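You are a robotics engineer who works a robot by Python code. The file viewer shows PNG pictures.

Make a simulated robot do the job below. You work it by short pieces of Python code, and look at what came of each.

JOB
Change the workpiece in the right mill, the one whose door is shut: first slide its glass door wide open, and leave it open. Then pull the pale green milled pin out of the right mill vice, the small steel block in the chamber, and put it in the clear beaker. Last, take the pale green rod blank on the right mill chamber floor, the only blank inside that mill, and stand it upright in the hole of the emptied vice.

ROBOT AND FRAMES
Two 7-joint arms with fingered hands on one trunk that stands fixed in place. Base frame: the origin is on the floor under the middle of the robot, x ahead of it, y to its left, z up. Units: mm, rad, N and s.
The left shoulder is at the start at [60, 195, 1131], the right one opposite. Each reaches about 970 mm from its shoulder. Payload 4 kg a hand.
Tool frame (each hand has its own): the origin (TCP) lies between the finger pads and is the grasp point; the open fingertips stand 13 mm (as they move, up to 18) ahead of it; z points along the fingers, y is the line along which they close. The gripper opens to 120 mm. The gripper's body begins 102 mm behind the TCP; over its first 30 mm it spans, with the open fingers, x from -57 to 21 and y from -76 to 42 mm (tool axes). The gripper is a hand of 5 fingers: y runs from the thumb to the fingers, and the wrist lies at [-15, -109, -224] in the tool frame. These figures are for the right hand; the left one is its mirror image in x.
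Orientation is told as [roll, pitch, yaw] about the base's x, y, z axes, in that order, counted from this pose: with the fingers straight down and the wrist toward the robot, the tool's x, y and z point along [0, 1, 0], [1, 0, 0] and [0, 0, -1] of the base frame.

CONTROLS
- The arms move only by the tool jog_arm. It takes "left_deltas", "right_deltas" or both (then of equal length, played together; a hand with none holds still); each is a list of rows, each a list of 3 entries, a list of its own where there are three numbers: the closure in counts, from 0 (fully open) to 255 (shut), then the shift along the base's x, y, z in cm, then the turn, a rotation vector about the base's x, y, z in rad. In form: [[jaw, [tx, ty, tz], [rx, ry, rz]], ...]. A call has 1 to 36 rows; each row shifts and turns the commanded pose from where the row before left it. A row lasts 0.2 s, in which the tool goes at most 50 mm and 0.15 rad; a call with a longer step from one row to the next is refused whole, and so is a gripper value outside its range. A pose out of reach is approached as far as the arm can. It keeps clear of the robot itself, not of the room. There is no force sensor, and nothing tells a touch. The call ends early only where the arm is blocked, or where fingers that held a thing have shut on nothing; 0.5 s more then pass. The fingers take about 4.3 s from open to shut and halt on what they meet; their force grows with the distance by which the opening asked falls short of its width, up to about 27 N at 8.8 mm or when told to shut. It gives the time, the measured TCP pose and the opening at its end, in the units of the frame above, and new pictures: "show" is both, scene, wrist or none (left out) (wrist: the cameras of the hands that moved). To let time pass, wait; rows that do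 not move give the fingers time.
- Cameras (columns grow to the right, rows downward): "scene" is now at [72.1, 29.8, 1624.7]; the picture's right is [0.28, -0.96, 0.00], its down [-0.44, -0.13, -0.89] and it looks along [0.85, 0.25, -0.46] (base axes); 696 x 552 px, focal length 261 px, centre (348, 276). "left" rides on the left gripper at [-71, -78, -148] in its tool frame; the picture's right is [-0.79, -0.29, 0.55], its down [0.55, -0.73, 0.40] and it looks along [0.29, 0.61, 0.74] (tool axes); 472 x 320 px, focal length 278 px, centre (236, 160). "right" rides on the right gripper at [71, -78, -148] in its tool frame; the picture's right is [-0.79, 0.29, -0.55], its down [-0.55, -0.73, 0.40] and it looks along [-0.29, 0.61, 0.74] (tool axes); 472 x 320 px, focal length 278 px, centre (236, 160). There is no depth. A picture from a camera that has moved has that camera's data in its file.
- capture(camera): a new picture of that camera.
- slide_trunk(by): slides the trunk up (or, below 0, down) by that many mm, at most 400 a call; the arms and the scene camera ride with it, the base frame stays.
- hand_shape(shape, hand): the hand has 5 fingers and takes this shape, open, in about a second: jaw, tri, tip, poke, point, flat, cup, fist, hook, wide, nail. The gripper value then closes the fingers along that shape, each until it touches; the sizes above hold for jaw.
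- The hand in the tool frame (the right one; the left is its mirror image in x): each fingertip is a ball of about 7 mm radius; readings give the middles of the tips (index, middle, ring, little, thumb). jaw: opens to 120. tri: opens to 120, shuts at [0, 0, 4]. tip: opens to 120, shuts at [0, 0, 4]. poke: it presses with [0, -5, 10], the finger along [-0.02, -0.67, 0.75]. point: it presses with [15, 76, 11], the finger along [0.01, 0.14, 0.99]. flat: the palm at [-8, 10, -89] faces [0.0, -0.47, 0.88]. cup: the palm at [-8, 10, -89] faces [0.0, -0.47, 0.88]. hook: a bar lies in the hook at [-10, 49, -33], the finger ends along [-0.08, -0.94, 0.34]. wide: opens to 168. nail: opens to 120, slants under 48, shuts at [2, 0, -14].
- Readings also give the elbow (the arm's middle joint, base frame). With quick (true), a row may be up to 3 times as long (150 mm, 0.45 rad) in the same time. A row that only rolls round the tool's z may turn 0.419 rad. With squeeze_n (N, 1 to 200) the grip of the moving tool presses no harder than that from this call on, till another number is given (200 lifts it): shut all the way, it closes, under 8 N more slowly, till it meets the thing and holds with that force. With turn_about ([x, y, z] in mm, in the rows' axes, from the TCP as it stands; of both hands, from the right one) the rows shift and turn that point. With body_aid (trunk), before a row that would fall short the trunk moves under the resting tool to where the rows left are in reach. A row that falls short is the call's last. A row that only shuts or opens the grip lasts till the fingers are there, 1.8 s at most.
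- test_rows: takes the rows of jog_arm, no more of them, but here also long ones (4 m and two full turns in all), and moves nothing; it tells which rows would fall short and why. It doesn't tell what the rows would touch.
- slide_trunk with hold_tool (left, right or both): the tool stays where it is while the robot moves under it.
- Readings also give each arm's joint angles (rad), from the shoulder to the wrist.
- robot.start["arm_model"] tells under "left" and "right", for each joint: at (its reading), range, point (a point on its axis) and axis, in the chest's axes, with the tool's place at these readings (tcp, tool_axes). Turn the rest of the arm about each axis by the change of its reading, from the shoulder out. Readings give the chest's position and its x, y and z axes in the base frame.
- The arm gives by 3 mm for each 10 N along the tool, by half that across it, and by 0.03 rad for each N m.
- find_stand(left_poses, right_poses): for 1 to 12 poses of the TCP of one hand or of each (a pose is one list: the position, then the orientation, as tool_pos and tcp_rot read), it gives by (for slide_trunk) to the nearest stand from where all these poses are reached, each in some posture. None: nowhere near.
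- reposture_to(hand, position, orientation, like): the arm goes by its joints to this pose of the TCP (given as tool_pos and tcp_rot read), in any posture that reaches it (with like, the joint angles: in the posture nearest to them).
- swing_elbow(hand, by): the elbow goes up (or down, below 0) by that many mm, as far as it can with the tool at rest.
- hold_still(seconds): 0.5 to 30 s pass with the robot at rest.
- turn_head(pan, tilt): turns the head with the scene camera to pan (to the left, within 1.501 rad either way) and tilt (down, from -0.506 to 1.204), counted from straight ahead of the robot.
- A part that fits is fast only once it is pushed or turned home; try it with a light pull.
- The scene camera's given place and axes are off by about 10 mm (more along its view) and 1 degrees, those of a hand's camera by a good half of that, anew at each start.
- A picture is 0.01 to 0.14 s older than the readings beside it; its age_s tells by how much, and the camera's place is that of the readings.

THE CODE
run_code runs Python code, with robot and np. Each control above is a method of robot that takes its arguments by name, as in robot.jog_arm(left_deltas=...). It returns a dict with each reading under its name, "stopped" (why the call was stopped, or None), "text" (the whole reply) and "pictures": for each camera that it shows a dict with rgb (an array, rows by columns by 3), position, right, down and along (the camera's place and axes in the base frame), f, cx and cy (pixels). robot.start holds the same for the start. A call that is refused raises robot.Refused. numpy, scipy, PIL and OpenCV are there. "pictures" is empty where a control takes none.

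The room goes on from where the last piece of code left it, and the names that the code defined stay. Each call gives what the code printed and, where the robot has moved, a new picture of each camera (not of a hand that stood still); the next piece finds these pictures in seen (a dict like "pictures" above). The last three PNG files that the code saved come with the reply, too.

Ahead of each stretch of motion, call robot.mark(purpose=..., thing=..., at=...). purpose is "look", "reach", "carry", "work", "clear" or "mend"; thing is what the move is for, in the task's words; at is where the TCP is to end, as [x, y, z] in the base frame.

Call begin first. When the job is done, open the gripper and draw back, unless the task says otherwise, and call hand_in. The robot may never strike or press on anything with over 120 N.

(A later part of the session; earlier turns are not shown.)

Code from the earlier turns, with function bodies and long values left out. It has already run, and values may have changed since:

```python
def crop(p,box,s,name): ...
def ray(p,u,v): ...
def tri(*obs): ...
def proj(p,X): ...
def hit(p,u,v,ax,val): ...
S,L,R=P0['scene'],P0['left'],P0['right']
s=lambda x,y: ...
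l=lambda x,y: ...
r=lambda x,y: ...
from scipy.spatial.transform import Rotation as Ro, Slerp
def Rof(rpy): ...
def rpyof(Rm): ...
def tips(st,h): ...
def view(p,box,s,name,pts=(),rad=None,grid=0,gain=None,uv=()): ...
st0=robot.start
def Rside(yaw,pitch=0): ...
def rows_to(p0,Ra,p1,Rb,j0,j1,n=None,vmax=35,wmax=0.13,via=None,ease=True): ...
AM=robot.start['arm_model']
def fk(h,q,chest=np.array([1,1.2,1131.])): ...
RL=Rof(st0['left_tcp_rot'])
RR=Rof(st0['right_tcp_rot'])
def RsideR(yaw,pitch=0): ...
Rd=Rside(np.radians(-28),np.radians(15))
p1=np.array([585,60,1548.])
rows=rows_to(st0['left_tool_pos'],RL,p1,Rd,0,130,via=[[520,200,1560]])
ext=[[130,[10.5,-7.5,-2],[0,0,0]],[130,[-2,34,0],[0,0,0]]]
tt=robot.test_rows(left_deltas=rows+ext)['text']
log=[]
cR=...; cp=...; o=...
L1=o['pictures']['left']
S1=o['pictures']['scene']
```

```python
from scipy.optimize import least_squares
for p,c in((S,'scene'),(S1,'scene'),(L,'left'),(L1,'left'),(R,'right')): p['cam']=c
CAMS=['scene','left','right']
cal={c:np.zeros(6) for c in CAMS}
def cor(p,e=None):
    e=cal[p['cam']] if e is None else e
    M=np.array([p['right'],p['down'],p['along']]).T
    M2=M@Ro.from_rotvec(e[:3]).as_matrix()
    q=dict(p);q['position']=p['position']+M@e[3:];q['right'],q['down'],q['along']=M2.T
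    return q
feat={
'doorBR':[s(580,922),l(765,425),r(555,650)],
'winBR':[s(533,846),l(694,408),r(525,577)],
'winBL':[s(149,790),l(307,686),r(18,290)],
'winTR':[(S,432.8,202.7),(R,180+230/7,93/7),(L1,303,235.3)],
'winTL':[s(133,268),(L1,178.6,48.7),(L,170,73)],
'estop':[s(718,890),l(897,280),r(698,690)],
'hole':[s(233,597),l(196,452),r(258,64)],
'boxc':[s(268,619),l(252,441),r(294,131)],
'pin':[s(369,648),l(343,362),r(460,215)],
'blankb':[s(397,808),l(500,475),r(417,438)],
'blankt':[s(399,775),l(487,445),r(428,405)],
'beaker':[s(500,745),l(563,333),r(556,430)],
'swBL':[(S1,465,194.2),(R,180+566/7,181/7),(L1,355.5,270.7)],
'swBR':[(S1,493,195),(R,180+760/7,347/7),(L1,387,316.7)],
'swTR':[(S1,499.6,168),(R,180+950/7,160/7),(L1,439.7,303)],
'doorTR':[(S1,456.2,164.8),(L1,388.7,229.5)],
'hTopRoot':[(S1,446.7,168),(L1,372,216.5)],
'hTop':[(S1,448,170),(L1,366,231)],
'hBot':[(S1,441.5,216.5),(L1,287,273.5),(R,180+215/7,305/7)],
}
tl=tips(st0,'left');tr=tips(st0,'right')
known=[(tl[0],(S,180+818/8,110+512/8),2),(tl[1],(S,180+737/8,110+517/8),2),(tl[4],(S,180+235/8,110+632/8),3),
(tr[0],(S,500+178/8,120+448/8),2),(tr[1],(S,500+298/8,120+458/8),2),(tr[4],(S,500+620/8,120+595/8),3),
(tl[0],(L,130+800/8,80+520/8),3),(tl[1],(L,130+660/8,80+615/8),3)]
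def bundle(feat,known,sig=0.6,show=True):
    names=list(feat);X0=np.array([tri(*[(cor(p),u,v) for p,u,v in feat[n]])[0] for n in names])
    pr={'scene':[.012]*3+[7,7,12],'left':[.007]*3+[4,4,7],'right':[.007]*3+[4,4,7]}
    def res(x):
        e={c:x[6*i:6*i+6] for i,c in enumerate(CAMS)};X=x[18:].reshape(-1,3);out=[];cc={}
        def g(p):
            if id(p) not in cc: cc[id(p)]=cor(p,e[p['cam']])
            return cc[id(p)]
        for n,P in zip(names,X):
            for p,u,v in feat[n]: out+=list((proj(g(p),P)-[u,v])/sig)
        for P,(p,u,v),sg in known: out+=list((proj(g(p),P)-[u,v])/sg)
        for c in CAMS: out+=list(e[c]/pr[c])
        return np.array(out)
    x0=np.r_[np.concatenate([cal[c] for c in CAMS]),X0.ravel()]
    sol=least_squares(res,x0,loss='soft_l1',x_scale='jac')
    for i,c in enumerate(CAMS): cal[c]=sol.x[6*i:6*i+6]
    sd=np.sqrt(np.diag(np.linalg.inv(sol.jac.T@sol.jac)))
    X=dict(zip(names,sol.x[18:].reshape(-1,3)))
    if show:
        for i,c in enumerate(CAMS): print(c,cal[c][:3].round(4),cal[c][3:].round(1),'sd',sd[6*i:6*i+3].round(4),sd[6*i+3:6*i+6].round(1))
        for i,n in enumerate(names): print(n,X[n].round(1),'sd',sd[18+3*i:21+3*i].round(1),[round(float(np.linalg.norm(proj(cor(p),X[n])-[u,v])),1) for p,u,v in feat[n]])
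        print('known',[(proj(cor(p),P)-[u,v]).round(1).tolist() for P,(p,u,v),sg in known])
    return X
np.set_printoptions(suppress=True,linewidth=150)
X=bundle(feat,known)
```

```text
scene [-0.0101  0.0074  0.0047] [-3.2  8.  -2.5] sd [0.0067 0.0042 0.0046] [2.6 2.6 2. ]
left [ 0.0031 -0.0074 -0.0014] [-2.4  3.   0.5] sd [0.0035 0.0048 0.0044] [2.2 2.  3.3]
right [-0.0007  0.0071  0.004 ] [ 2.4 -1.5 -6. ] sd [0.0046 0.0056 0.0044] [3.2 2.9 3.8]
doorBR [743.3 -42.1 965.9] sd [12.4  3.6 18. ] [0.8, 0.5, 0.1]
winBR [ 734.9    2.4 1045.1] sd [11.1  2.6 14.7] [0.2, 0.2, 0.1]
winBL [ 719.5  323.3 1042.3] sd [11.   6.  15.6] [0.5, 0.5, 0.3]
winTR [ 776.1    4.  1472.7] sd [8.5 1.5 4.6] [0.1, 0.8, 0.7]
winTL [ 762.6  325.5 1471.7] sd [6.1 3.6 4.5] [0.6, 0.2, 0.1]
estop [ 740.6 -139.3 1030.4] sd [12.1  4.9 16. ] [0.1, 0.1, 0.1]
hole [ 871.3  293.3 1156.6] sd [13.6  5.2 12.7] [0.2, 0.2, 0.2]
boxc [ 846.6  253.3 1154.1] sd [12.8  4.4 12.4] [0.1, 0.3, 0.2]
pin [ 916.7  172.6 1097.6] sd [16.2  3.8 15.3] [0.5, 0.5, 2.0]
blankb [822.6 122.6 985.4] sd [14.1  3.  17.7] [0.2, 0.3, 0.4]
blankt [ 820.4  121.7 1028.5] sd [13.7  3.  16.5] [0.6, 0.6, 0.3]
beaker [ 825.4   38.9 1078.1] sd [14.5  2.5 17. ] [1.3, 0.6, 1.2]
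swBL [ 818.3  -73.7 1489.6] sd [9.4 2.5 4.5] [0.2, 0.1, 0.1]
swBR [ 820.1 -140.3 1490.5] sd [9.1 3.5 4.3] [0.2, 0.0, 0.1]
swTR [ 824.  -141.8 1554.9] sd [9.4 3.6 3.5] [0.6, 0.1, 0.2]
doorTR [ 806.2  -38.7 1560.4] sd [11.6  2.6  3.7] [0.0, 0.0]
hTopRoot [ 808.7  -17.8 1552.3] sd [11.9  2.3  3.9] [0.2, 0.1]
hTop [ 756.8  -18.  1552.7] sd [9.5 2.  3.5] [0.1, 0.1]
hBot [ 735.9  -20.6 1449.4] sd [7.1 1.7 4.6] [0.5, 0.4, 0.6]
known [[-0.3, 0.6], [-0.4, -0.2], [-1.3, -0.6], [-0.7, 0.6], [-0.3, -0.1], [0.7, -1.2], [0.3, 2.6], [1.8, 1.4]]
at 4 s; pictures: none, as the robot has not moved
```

```python
p2=np.array([700,-6,1517.])
rows=rows_to(cp,cR,p2,cR,130,130)
ext=[[130,[5,-1.3,-1],[0,0,0]],[130,[-2,37,0],[0,0,0]]]
tt=robot.test_rows(left_deltas=rows+ext)['text'];print(tt)
def keep(o):
    log.append(o)
    for c,p in o['pictures'].items(): p['cam']=c
    print({k:o[k] for k in ('t','stopped','left_tool_pos','left_tcp_rot','left_finger_gap','left_fingertips','left_joint angles','left_elbow','chest position')})
    return o
if tt.startswith('every'):
    robot.mark(purpose='reach',thing='glass door handle of the right mill',at=[746,-19,1505])
    o=keep(robot.jog_arm(left_deltas=rows,show='both'));cp=p2.copy()
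    L2=o['pictures']['left']
    view(L2,(180,100,472,320),4,'a.png',grid=10,gain=0.7)
    view(cor(L2),(0,0,472,320),2,'b.png',pts=X.values(),grid=20)
```

```text
every row is in reach
left fingertips at the last pose, as now bent (base frame): [[751.0, 378.0, 1509.0], [747.0, 379.0, 1492.0], [740.0, 382.0, 1478.0], [724.0, 392.0, 1466.0], [716.0, 315.0, 1512.0]]
{'t': 6.3, 'stopped': None, 'left_tool_pos': [699.2, -8.1, 1518.3], 'left_tcp_rot': [-1.339, 0.121, 1.094], 'left_finger_gap': 58.7, 'left_fingertips': [[-6.0, 35.9, 4.9], [10.7, 36.1, 4.5], [27.0, 36.9, 0.2], [41.4, 40.2, -14.4], [-0.3, -37.3, 4.0]], 'left_joint angles': [-0.047, 0.461, 0.935, 1.461, -1.805, 1.211, 2.854], 'left_elbow': [237.1, 260.4, 1432.7], 'chest position': [1.7, 0.3, 1130.2]}
at 6 s; pictures: scene, left, a.png, b.png
```

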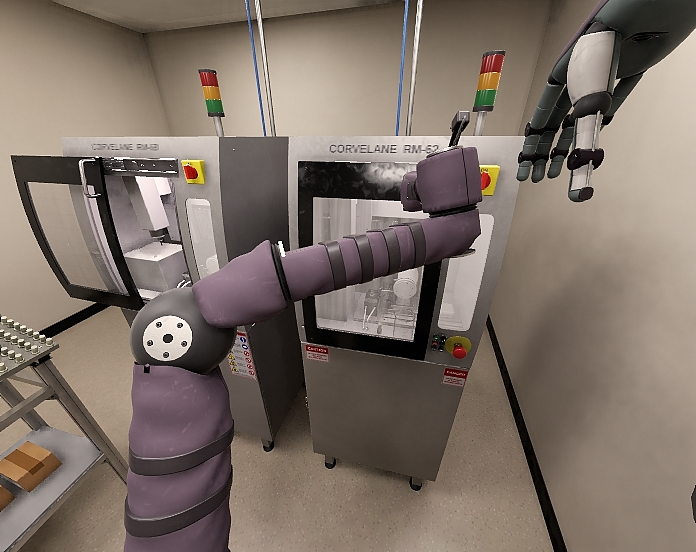

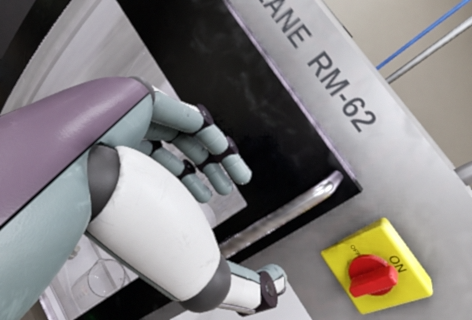

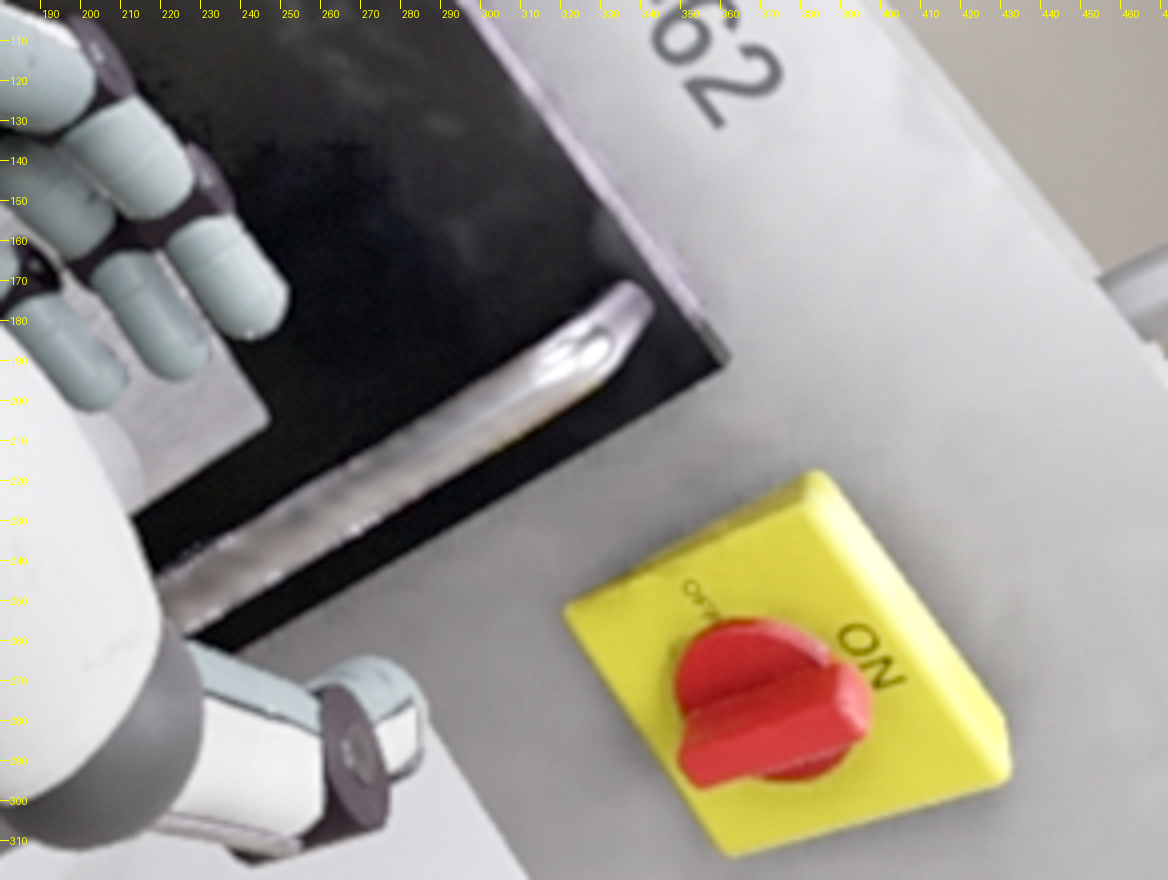

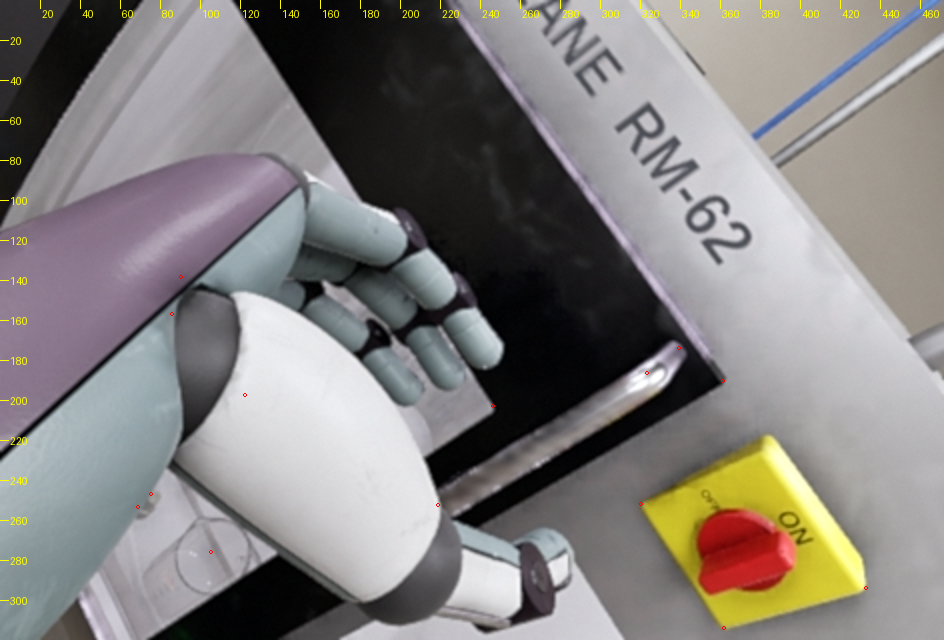

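```python
a=lambda x,y:(L2,180+x/4,100+y/4)
feat['winTR'].append(a(272,421));feat['swBL'].append(a(563,609));feat['swBR'].append(a(730,858));feat['swTR'].append(a(1012,779))
feat['doorTR'].append(a(728,364));feat['hTopRoot'].append(a(634,302));feat['hTop'].append(a(578,355))
feat['beaker'].append((L2,106.3,277.5))
X=bundle(feat,known)
# handle axis from planes
def plane(p,a,b):
    q=cor(p);o,d1=ray(q,*a);_,d2=ray(q,*b);n=np.cross(d1,d2);n/=np.linalg.norm(n);return n,n@o
pl=[plane(L1,(300,266.5),(355,238)),plane(L2,(180+220/4,100+575/4),(180+520/4,100+392/4)),plane(S1,(447.2,178),(442,212)),plane(R,(180+240/7,255/7),(180+400/7,15/7))]
for z in (1470,1500,1510,1540):
    A=np.array([n[:2] for n,d in pl]);b=np.array([d-n[2]*z for n,d in pl]);sol=np.linalg.lstsq(A,b,rcond=None)[0];print(z,sol.round(1),(A@sol-b).round(1))
```

```text
scene [-0.0139  0.0084  0.0076] [-4.1  6.9 -3.3] sd [0.0049 0.0036 0.0037] [2.4 2.3 1.8]
left [ 0.0015 -0.0067  0.0025] [-3.1  2.4  1. ] sd [0.0023 0.0025 0.0029] [1.6 1.7 2.9]
right [-0.0028  0.0065  0.0053] [ 2.5 -1.4 -5.7] sd [0.0043 0.0045 0.004 ] [3.1 2.9 3.3]
doorBR [745.4 -42.7 958.8] sd [ 7.9  2.4 11.9] [0.8, 0.5, 0.1]
winBR [ 736.9    2.2 1039.2] sd [7.  1.8 9.8] [0.2, 0.3, 0.1]
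winBL [ 722.   325.3 1036.9] sd [ 7.4  4.3 11. ] [0.5, 0.5, 0.3]
winTR [ 780.6    2.8 1469.1] sd [4.5 1.2 3. ] [0.3, 0.9, 0.9, 0.4]
winTL [ 763.5  325.8 1471.1] sd [5.4 3.1 3.7] [0.4, 0.2, 0.4]
estop [ 742.5 -140.6 1023.9] sd [ 7.5  3.1 10.3] [0.1, 0.1, 0.0]
hole [ 874.5  294.4 1152. ] sd [9.  3.6 8.8] [0.2, 0.1, 0.2]
boxc [ 849.7  254.3 1149.5] sd [8.4 3.1 8.6] [0.1, 0.3, 0.2]
pin [ 920.2  173.  1091.9] sd [11.1  2.9 10.7] [0.5, 0.5, 2.0]
blankb [825.7 123.1 978.6] sd [ 9.1  2.1 11.9] [0.2, 0.2, 0.4]
blankt [ 823.3  122.1 1022.2] sd [ 9.1  2.2 11.5] [0.6, 0.6, 0.4]
beaker [ 828.8   37.9 1070.2] sd [5.4 1.4 8.5] [0.9, 0.7, 1.7, 0.3]
swBL [ 821.6  -74.8 1486.9] sd [5.5 1.7 3.1] [0.3, 0.2, 0.0, 0.2]
swBR [ 822.8 -142.1 1487.8] sd [5.5 2.4 3.1] [0.1, 0.0, 0.2, 0.1]
swTR [ 826.3 -143.5 1552.8] sd [6.2 2.8 2.6] [0.8, 0.1, 0.2, 0.1]
doorTR [ 809.9  -39.6 1558.7] sd [6.4 1.7 2.5] [0.2, 0.3, 0.3]
hTopRoot [ 809.4  -18.2 1550.4] sd [6.2 1.4 2.5] [0.3, 0.6, 0.4]
hTop [ 762.1  -19.4 1549.8] sd [4.8 1.4 2.4] [0.3, 0.3, 0.2]
hBot [ 738.5  -21.1 1446.5] sd [4.9 1.5 3.2] [0.3, 0.4, 0.6]
known [[-0.2, 0.7], [-0.3, -0.1], [-0.6, 0.1], [-0.9, 0.1], [-0.5, -0.6], [0.5, -1.3], [0.9, 3.0], [2.4, 1.8]]
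1470 [739.8 -19.9] [ 0.  -0.4 -0.3  0.2]
1500 [746.3 -19.7] [ 0.1 -0.3 -0.   0.2]
1510 [748.4 -19.7] [ 0.1 -0.3  0.1  0.3]
1540 [754.9 -19.5] [ 0.2 -0.2  0.3  0.3]
at 6 s; pictures: none, as the robot has not moved
```

```python
p3=np.array([751,-21,1508.])
rows=rows_to(cp,cR,p3,cR,130,165,vmax=20)+[[255,[0,0,0],[0,0,0]]]
o=keep(robot.jog_arm(left_deltas=rows,show='both'));cp=p3.copy()
L3=o['pictures']['left']
view(cor(L3),(0,0,472,320),2,'b.png',pts=X.values(),grid=20)
```

```text
{'t': 9.8, 'stopped': None, 'left_tool_pos': [752.7, -27.0, 1507.3], 'left_tcp_rot': [-1.337, 0.116, 1.091], 'left_finger_gap': 3.2, 'left_fingertips': [[-6.8, 9.8, 3.8], [11.5, 9.3, 3.9], [28.4, 13.6, 0.1], [42.0, 10.0, -15.5], [-1.0, -3.4, 1.8]], 'left_joint angles': [-0.145, 0.614, 0.864, 1.269, -1.876, 1.187, 2.793], 'left_elbow': [276.9, 230.4, 1409.0], 'chest position': [2.6, -0.7, 1130.3]}
at 10 s; pictures: scene, left, b.png
```

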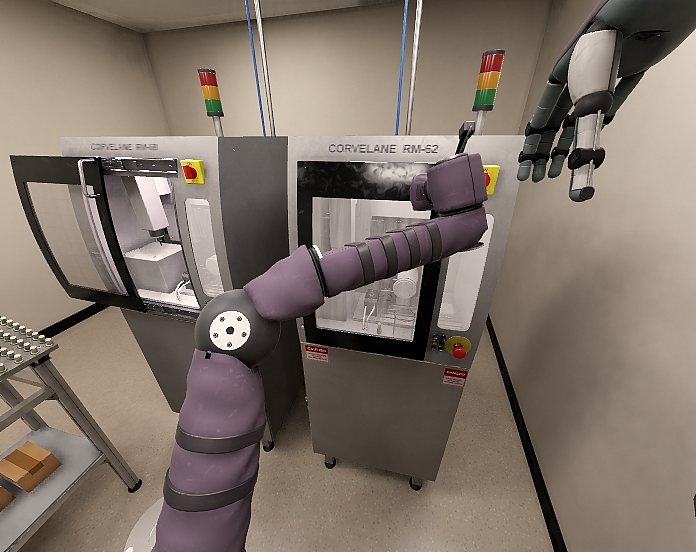

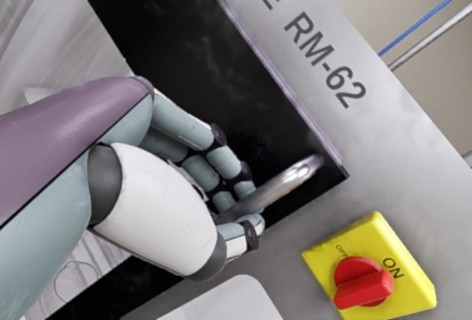

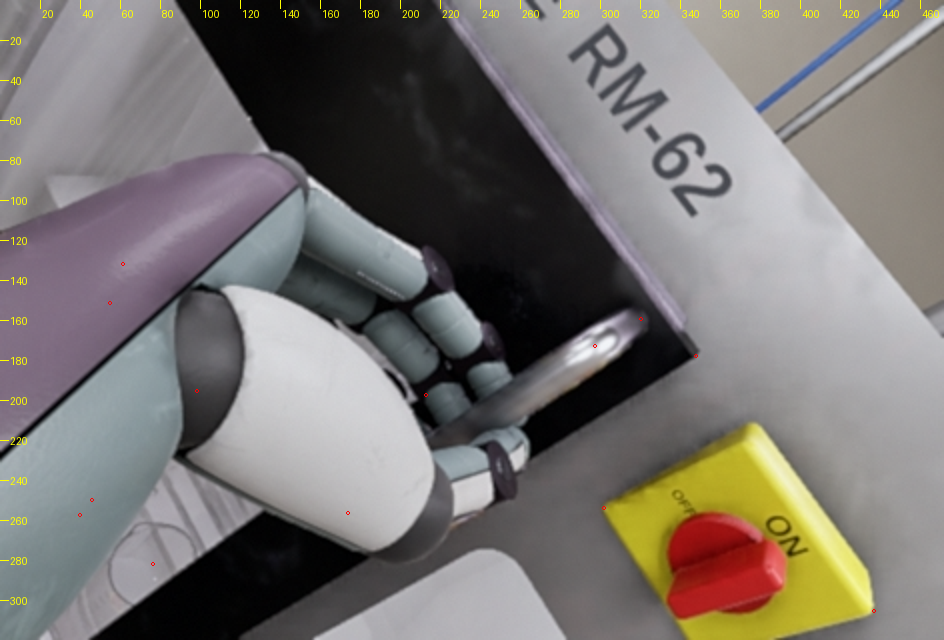

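```python
Sc=cor(S1)
def hitp(p,u,v,P,n):
    o_,d=ray(p,u,v);n=np.array(n,float);return (o_+d*((np.array(P)-o_)@n)/(d@n)).round(1)
print('bottom: door R, door L, rail end',hit(Sc,590/4,130+727/4,2,959),hit(Sc,283/4,130+667/4,2,959),hit(Sc,838/4,130+765/4,2,965))
for u,v in ((10.5,155.5),(102,157),(178,159.5)): print(hitp(Sc,u,v,[810,-40,1559],[1,.05,0]))
print('right door', hit(Sc,280+107/4,130+848/4,2,959),X['doorBR'])
dd=np.array([-0.05,1,0]);dd/=np.linalg.norm(dd)
print(robot.test_rows(left_deltas=[[255,(dd*5).tolist(),[0,0,0]]]*8)['text'])
view(S1,(0,130,260,340),4,'a.png',grid=10)
```

```text
bottom: door R, door L, rail end [ 718.5 1108.4  959. ] [ 716.8 1568.7  959. ] [727.7 796.6 965. ]
[ 734.3 1473.3 1564.2]
[ 755.  1060.2 1563.8]
[ 769.6  768.4 1560. ]
right door [725.4 372.6 959. ] [745.41687384 -42.69693715 958.82351241]
every row is in reach
left fingertips at the last pose, as now bent (base frame): [[741.0, 383.0, 1514.0], [735.0, 383.0, 1497.0], [729.0, 388.0, 1481.0], [711.0, 392.0, 1470.0], [731.0, 373.0, 1510.0]]
at 10 s; pictures: scene, a.png
```

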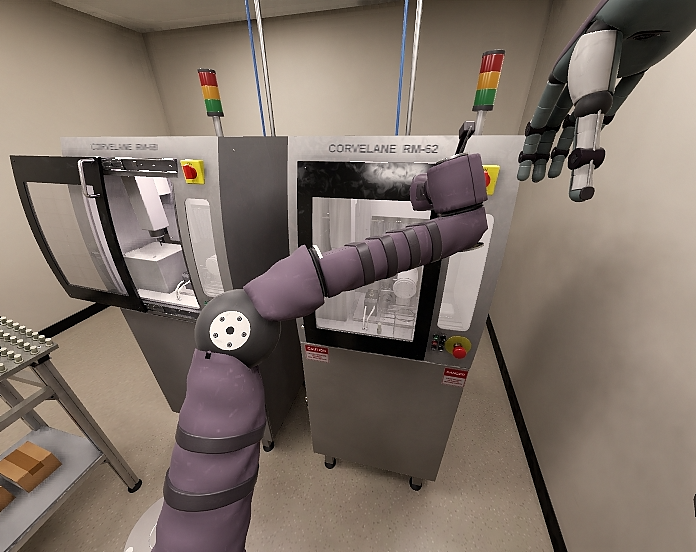

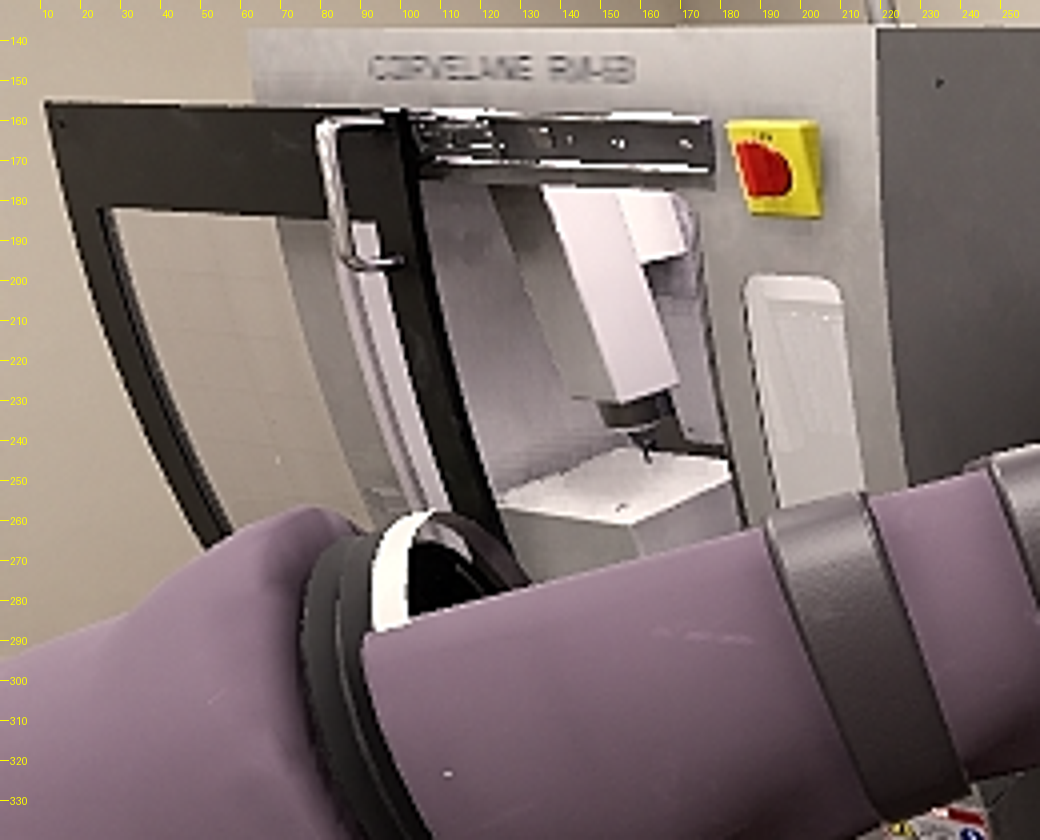

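```python
p4=cp+dd*280
robot.mark(purpose='work',thing='glass door of the right mill',at=(cp+dd*310).round().tolist())
o=keep(robot.jog_arm(left_deltas=rows_to(cp,cR,p4,cR,255,255,vmax=22),show='both'));cp=p4.copy()
L4=o['pictures']['left'];S4=o['pictures']['scene'];print(cp)
```

```text
{'t': 13.2, 'stopped': None, 'left_tool_pos': [738.3, 254.4, 1507.5], 'left_tcp_rot': [-1.337, 0.115, 1.086], 'left_finger_gap': 2.3, 'left_fingertips': [[-4.6, 8.8, 4.0], [11.5, 9.3, 3.9], [27.3, 13.3, 0.9], [42.0, 10.0, -15.5], [-0.3, -3.0, 2.5]], 'left_joint angles': [0.583, 0.18, 0.937, 1.508, -1.452, 0.597, 2.546], 'left_elbow': [147.5, 333.5, 1444.3], 'chest position': [3.2, 1.0, 1129.6]}
[ 737.01746726  258.65065489 1508.        ]
at 13 s; pictures: scene, left
```

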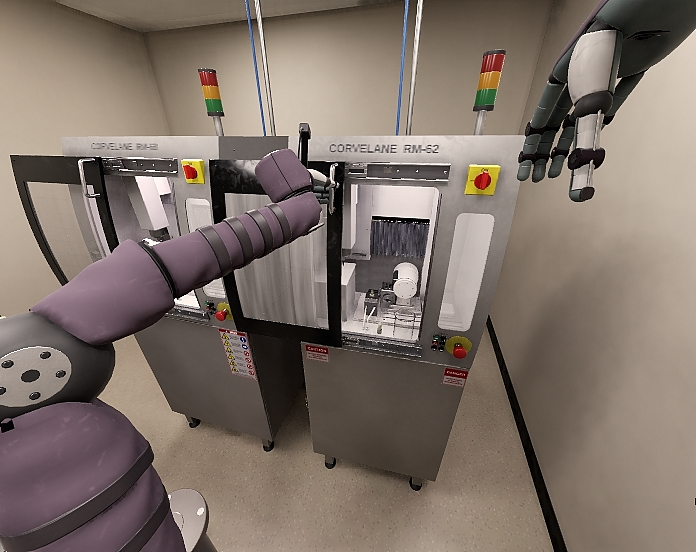

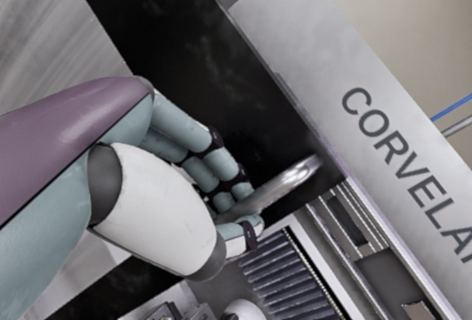

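```python
p5=cp+dd*26
o=keep(robot.jog_arm(left_deltas=rows_to(cp,cR,p5,cR,255,255,vmax=7,ease=False),show='both'));cp=p5.copy()
print(cp,np.array(o['left_tool_pos'])-cp)
```

```text
{'t': 14.4, 'stopped': None, 'left_tool_pos': [739.3, 274.2, 1509.1], 'left_tcp_rot': [-1.338, 0.114, 1.082], 'left_finger_gap': 2.1, 'left_fingertips': [[-4.6, 8.8, 4.0], [11.1, 7.7, 3.6], [26.4, 12.3, -0.1], [42.7, 8.9, -16.2], [-0.2, -3.6, 3.3]], 'left_joint angles': [0.621, 0.168, 0.927, 1.494, -1.386, 0.552, 2.48], 'left_elbow': [144.2, 333.0, 1444.6], 'chest position': [2.8, -0.2, 1129.9]}
[ 735.71908922  284.6182157  1508.        ] [  3.58091078 -10.4182157    1.1       ]
at 14 s; pictures: scene, left
```

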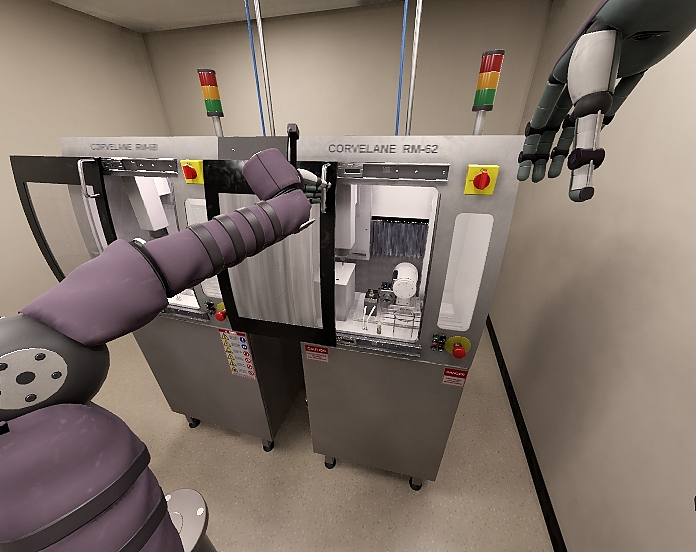

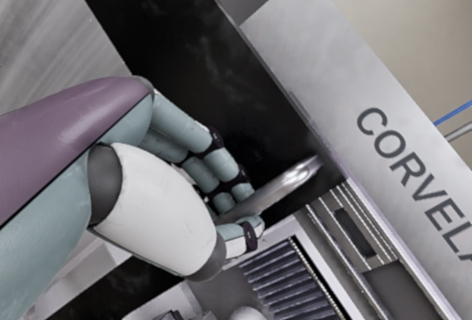

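```python
def cap(c,n=1):
    ps=[robot.capture(camera=c)['pictures'][c] for i in range(n)]
    p=dict(ps[-1]);p['rgb']=np.mean([np.asarray(q['rgb']).astype(float) for q in ps],axis=0);p['cam']=c;return p
S5=cap('scene',4);R5=cap('right',4);L5=o['pictures']['left']
view(S5,(325,160,465,360),6,'a.png',grid=10,gain=1.3)
view(S5,(335,255,435,345),11,'b.png',grid=10,gain=1.6)
view(R5,(20,0,220,170),6,'c.png',grid=10,gain=1.3)
```

```text
at 14 s; pictures: a.png, b.png, c.png
```

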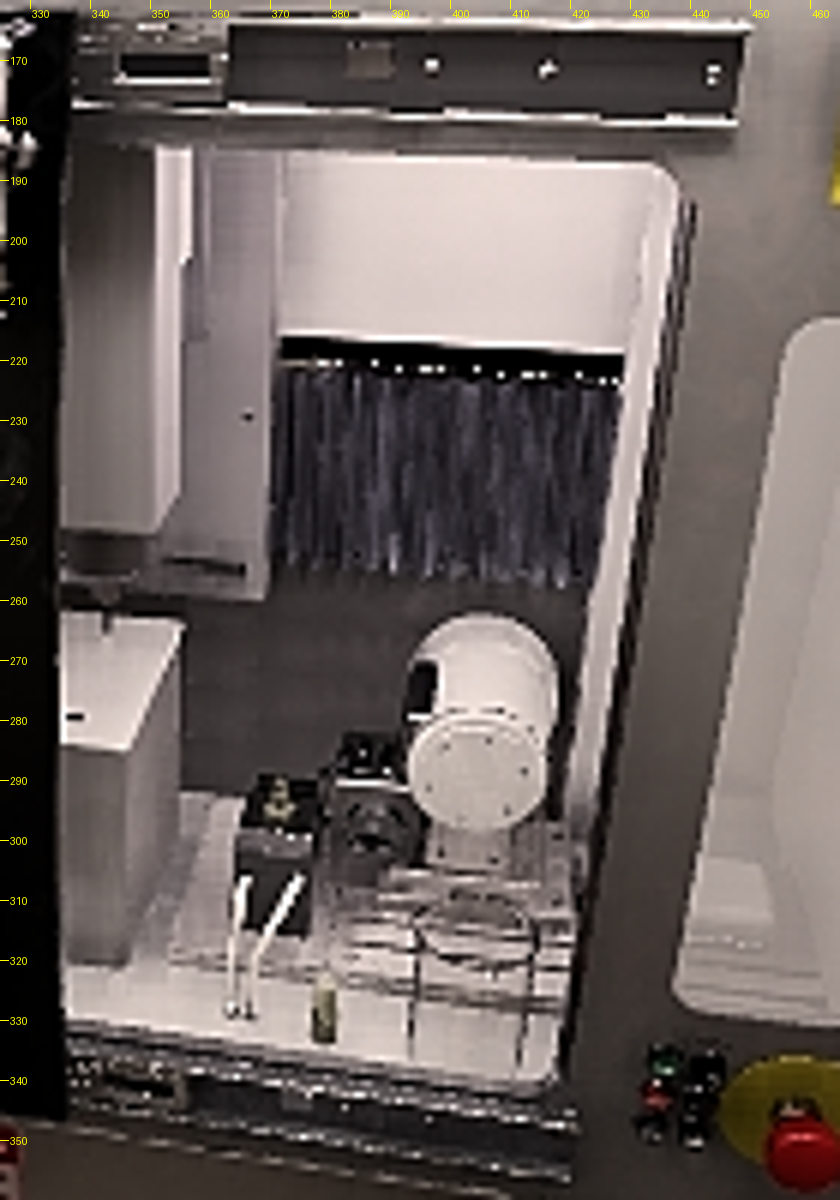

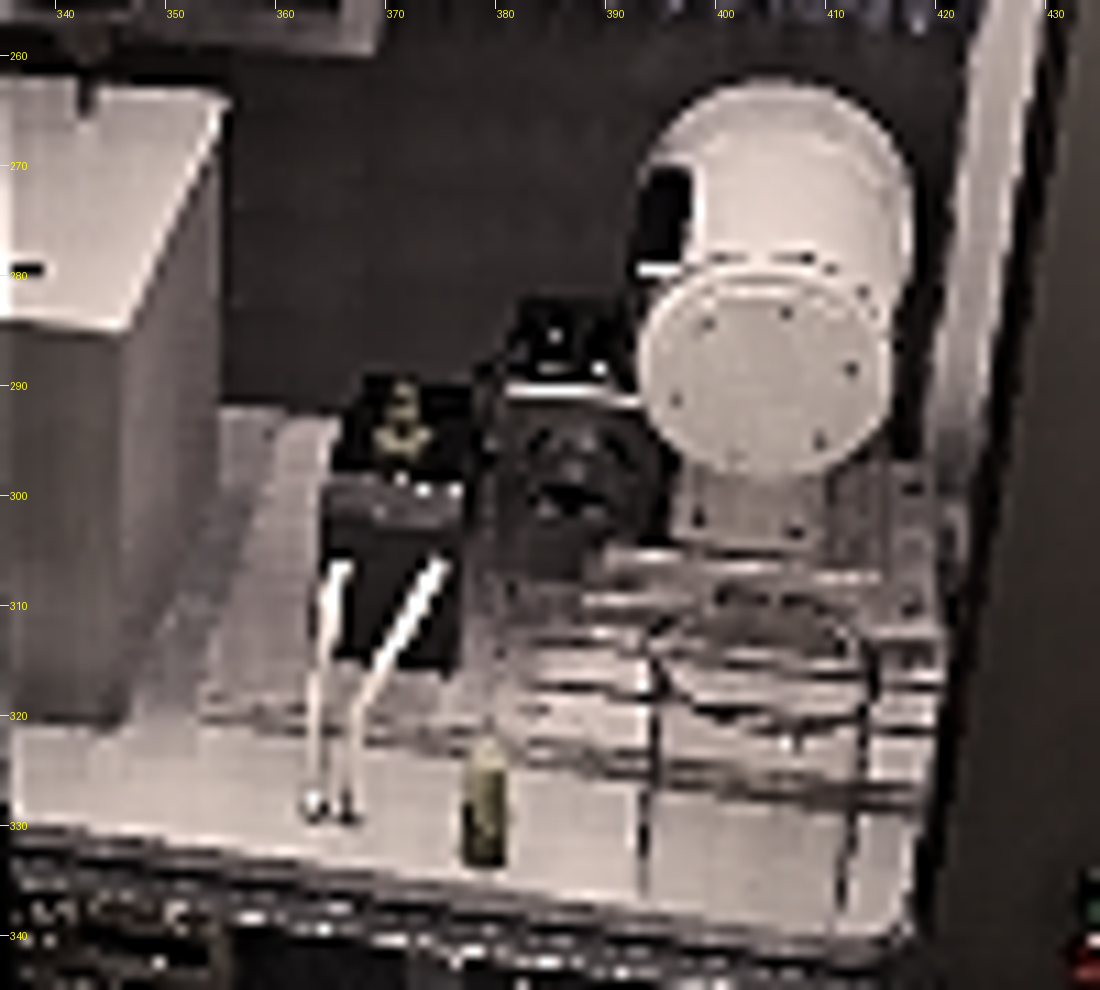

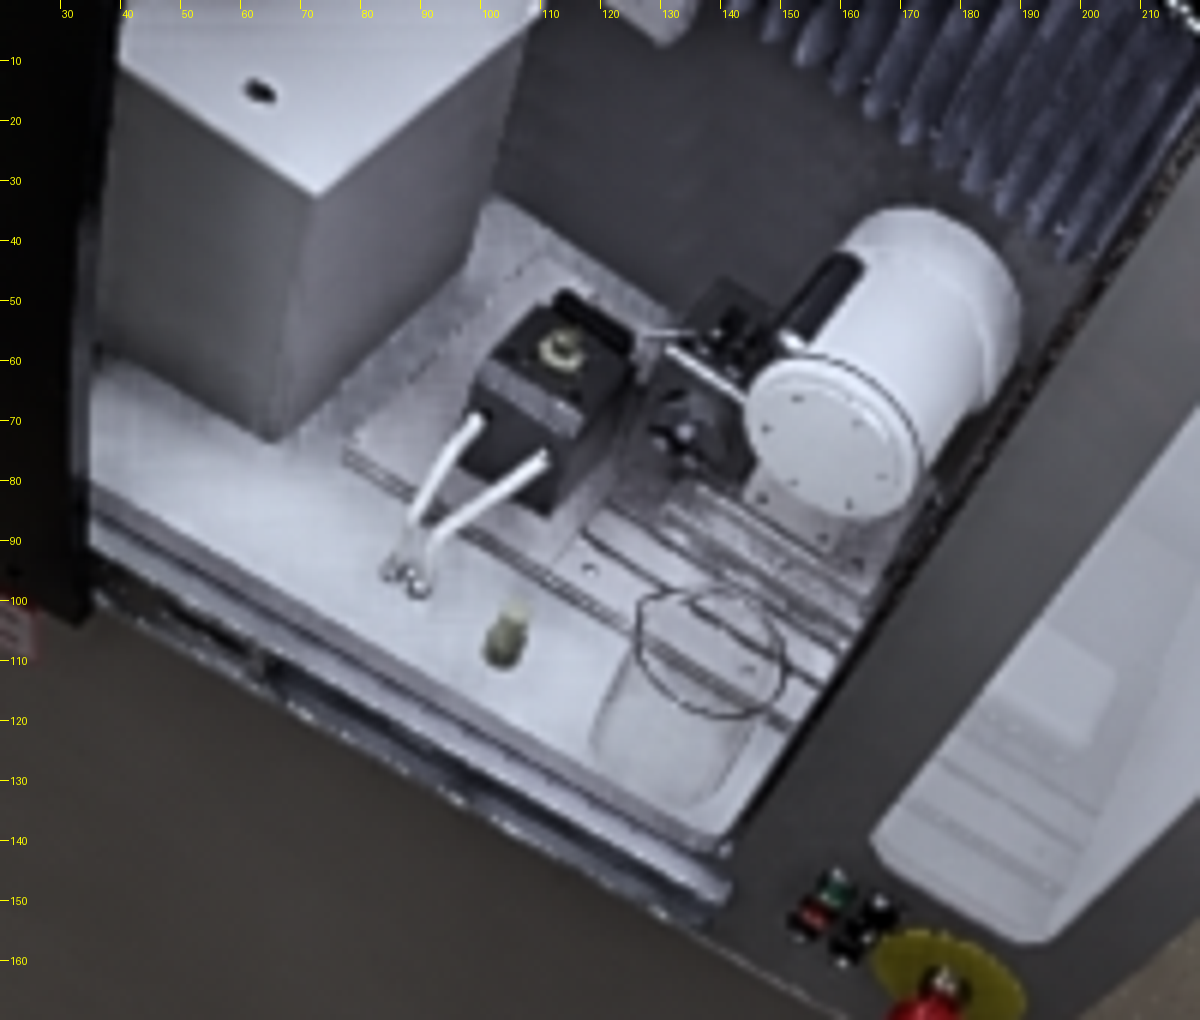

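```python
s5=lambda x,y:(S5,335+x/11,255+y/11)
s6=lambda x,y:(S5,325+x/6,160+y/6)
r5=lambda x,y:(R5,20+x/6,y/6)
def T(*obs): return tri(*[(cor(p),u,v) for p,u,v in obs])
for n,ob in {
'drum face':[s5(765,375),r5(832,447),l(452,230)],
'drum back top':[s5(780,80),r5(950,215),l(350,105)],
'pin collar':[s5(402,440),r5(562,350),l(347,367)],
'hose L top':[s5(341,567),r5(477,420),l(370,435)],
'hose R top':[s5(437,566),r5(543,459),l(405,408)],
'hose L foot':[s5(314,810),r5(394,570),l(432,512)],
'hose R foot':[s5(346,812),r5(419,585),l(447,503)],
'vice front R top':[s5(462,492),r5(583,415)],
'vice front L top':[s5(330,478),r5(488,362)],
'box corner':[s5(124,331),r5(317,197),l(252,441)],
'box foot':[s5(120,728),r5(276,443),l(345,548)],
'box back':[s5(232,98),r5(540,3),l(170,312)],
'probe L':[s5(508,388),r5(668,349),l(355,315)],
'blank bot':[s5(483,855),r5(503,655),l(500,475)],
'blank top':[s5(487,753),r5(514,610),l(487,445)],
'door BR':[s6(66,1120),r5(82,627)],
'open BR':[s5(895,935),r5(722,835)],
'rail end':[s6(575,1115),r5(731,885)],
}.items(): print(n,T(*ob))
print('spindle FR',T(s6(160,533),l(75,375)),T(s6(181,492),l(150,297)),T(s6(106,630),l(160,382)))
print('open top',hit(cor(S5),400,186,0,805),hit(cor(S5),430,240,0,760))
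view(L5,(120,180,400,320),4,'a.png',grid=10)
```

```text
drum face (array([ 951.1,   50.6, 1102.6]), [0.8, 1.2, 0.5])
drum back top (array([1057.1,   61.6, 1172.2]), [4.7, 6.0, 4.5])
pin collar (array([ 928.1,  173. , 1071.9]), [1.6, 1.4, 3.0])
hose L top (array([ 887.5,  186.8, 1039.7]), [0.5, 0.5, 0.8])
hose R top (array([ 882. ,  152.4, 1049.4]), [1.1, 1.1, 2.1])
hose L foot (array([834.8, 182.9, 975. ]), [0.3, 1.1, 1.3])
hose R foot (array([831.6, 169.8, 979.2]), [1.5, 0.8, 0.9])
vice front R top (array([ 903.7,  148. , 1068. ]), [0.0, 0.0])
vice front L top (array([ 893.6,  191.9, 1072.3]), [0.9, 0.9])
box corner (array([ 852.7,  254.8, 1145.3]), [0.4, 1.9, 1.8])
box foot (array([854.6, 257.7, 979.3]), [1.0, 1.0, 0.7])
box back (array([1024.3,  261.5, 1151.3]), [1.1, 1.3, 1.8])
probe L (array([ 973.2,  142.7, 1070.2]), [0.3, 2.5, 2.3])
blank bot (array([830.3, 122.9, 971.3]), [0.5, 1.6, 1.1])
blank top (array([ 819.5,  121.6, 1024.7]), [1.5, 1.4, 2.3])
door BR (array([728.9, 258.5, 960.8]), [1.2, 1.2])
open BR (array([ 787.7,  -11.6, 1004.7]), [0.4, 0.4])
rail end (array([770.9, -28.1, 997.4]), [0.7, 0.7])
spindle FR (array([ 903.9,  286.4, 1262.1]), [36.4, 36.4]) (array([ 847.7,  231.8, 1311.6]), [9.7, 9.7]) (array([ 913.3,  285.7, 1194. ]), [0.2, 0.2])
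open top [ 805.    90.1 1502.5] [ 760.    -4.6 1375.4]
at 14 s; pictures: a.png
```

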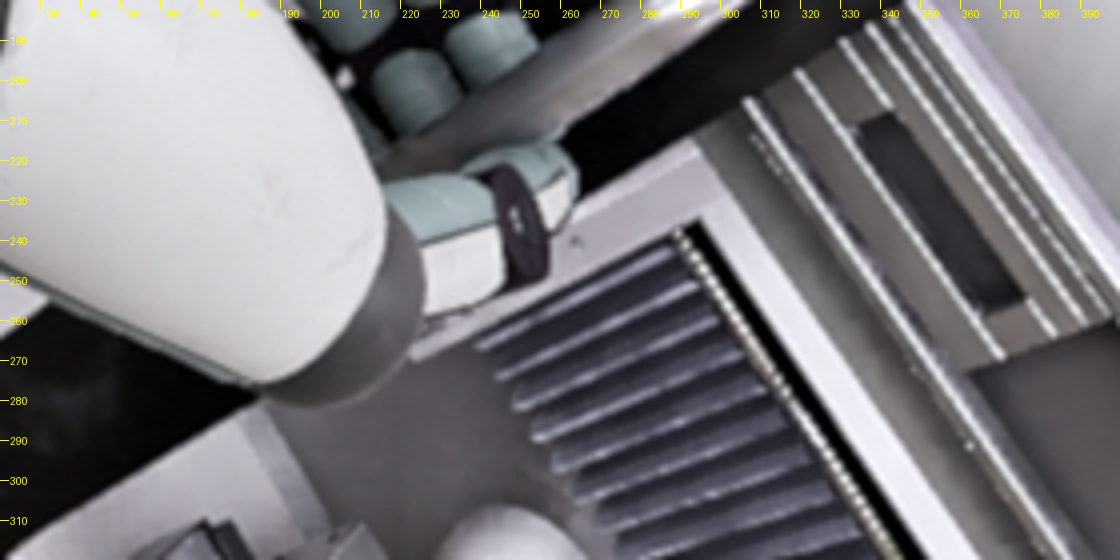

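```python
def Rg(psi,phi,th):
    psi,phi,th=np.radians([psi,phi,th])
    h=np.array([np.cos(psi),np.sin(psi),0]);e=np.array([-np.sin(psi),np.cos(psi),0]);up=np.array([0,0,1.])
    y=h*np.cos(th)+up*np.sin(th);z0=h*np.sin(th)-up*np.cos(th)
    x=e*np.cos(phi)+z0*np.sin(phi);z=-e*np.sin(phi)+z0*np.cos(phi)
    return np.array([x,y,z]).T
q=np.array(o['left_joint angles']);q[3]=0.035
_,_,pts=fk('left',q);print('max shoulder-wrist',np.linalg.norm(pts[5]-pts[1]))
for e in (0.15,0.3,0.5):
    q[3]=e;_,_,pts=fk('left',q);print(e,np.linalg.norm(pts[5]-pts[1]))
Re=Rg(55,26,5)
pa=cp+[1,-6,0];pb=pa+[-60,4,8];pc=np.array([720,140,1230.])
r1=[[215,((pa-cp)/10).tolist(),[0,0,0]],[140,[0,0,0],[0,0,0]]]
r2=rows_to(pa,cR,pb,cR,140,140,vmax=20,ease=False)
r3=rows_to(pb,cR,pc,Re,140,140,via=[pb+[-50,-10,-10],[630,130,1330]])
tt=robot.test_rows(left_deltas=r1+r2+r3+[[140,[18,2,-9],[0,0,0]],[140,[2.7,1.3,-5],[0,0,0]]])['text'];print(len(r1+r2+r3),tt)
tt=robot.test_rows(left_deltas=r1+r2+r3)['text']
if tt.startswith('every'):
    robot.mark(purpose='clear',thing='glass door handle of the right mill',at=pc.tolist())
    o=keep(robot.jog_arm(left_deltas=r1+r2+r3,show='both'));cp=pc.copy();cR=Re.copy()
    L6=o['pictures']['left'];S6=o['pictures']['scene']
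```

```text
max shoulder-wrist 711.311486074391
0.15 717.3796940002501
0.3 721.7314738676466
0.5 721.2246889388751
20 every row is in reach
left fingertips at the last pose, as now bent (base frame): [[937.0, 175.0, 1091.0], [925.0, 183.0, 1084.0], [914.0, 196.0, 1081.0], [895.0, 205.0, 1088.0], [925.0, 168.0, 1088.0]]
{'t': 19.8, 'stopped': None, 'left_tool_pos': [718.4, 138.9, 1230.0], 'left_tcp_rot': [-0.453, -0.087, 0.957], 'left_finger_gap': 55.8, 'left_fingertips': [[-5.8, 34.3, 5.0], [10.7, 34.0, 5.2], [27.3, 34.9, 0.1], [42.4, 37.2, -16.0], [-0.4, -35.6, 4.1]], 'left_joint angles': [0.295, 0.538, 0.934, 1.677, -1.58, 1.265, 2.131], 'left_elbow': [258.4, 320.7, 1395.5], 'chest position': [2.0, 1.1, 1131.2]}
at 20 s; pictures: scene, left
```

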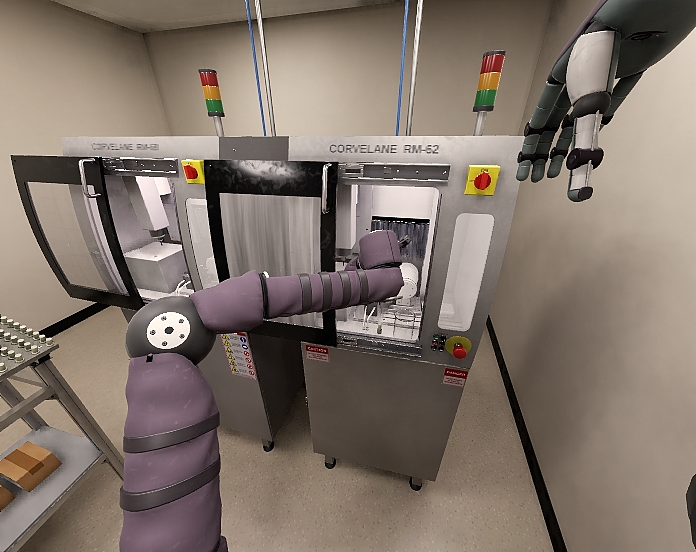

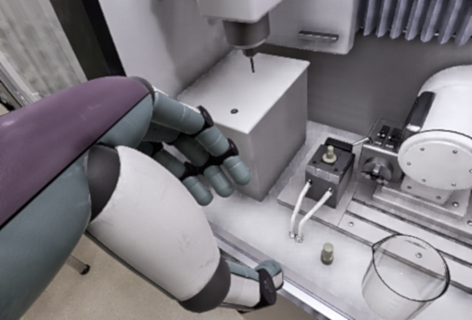

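```python
L6=cap('left',8);R6=cap('right',4)
view(L6,(280,125,380,215),11,'a.png',grid=10)
view(L6,(280,195,460,320),6,'b.png',grid=10)
view(L6,(180,0,472,200),4,'c.png',grid=10)
```

```text
at 20 s; pictures: a.png, b.png, c.png
```

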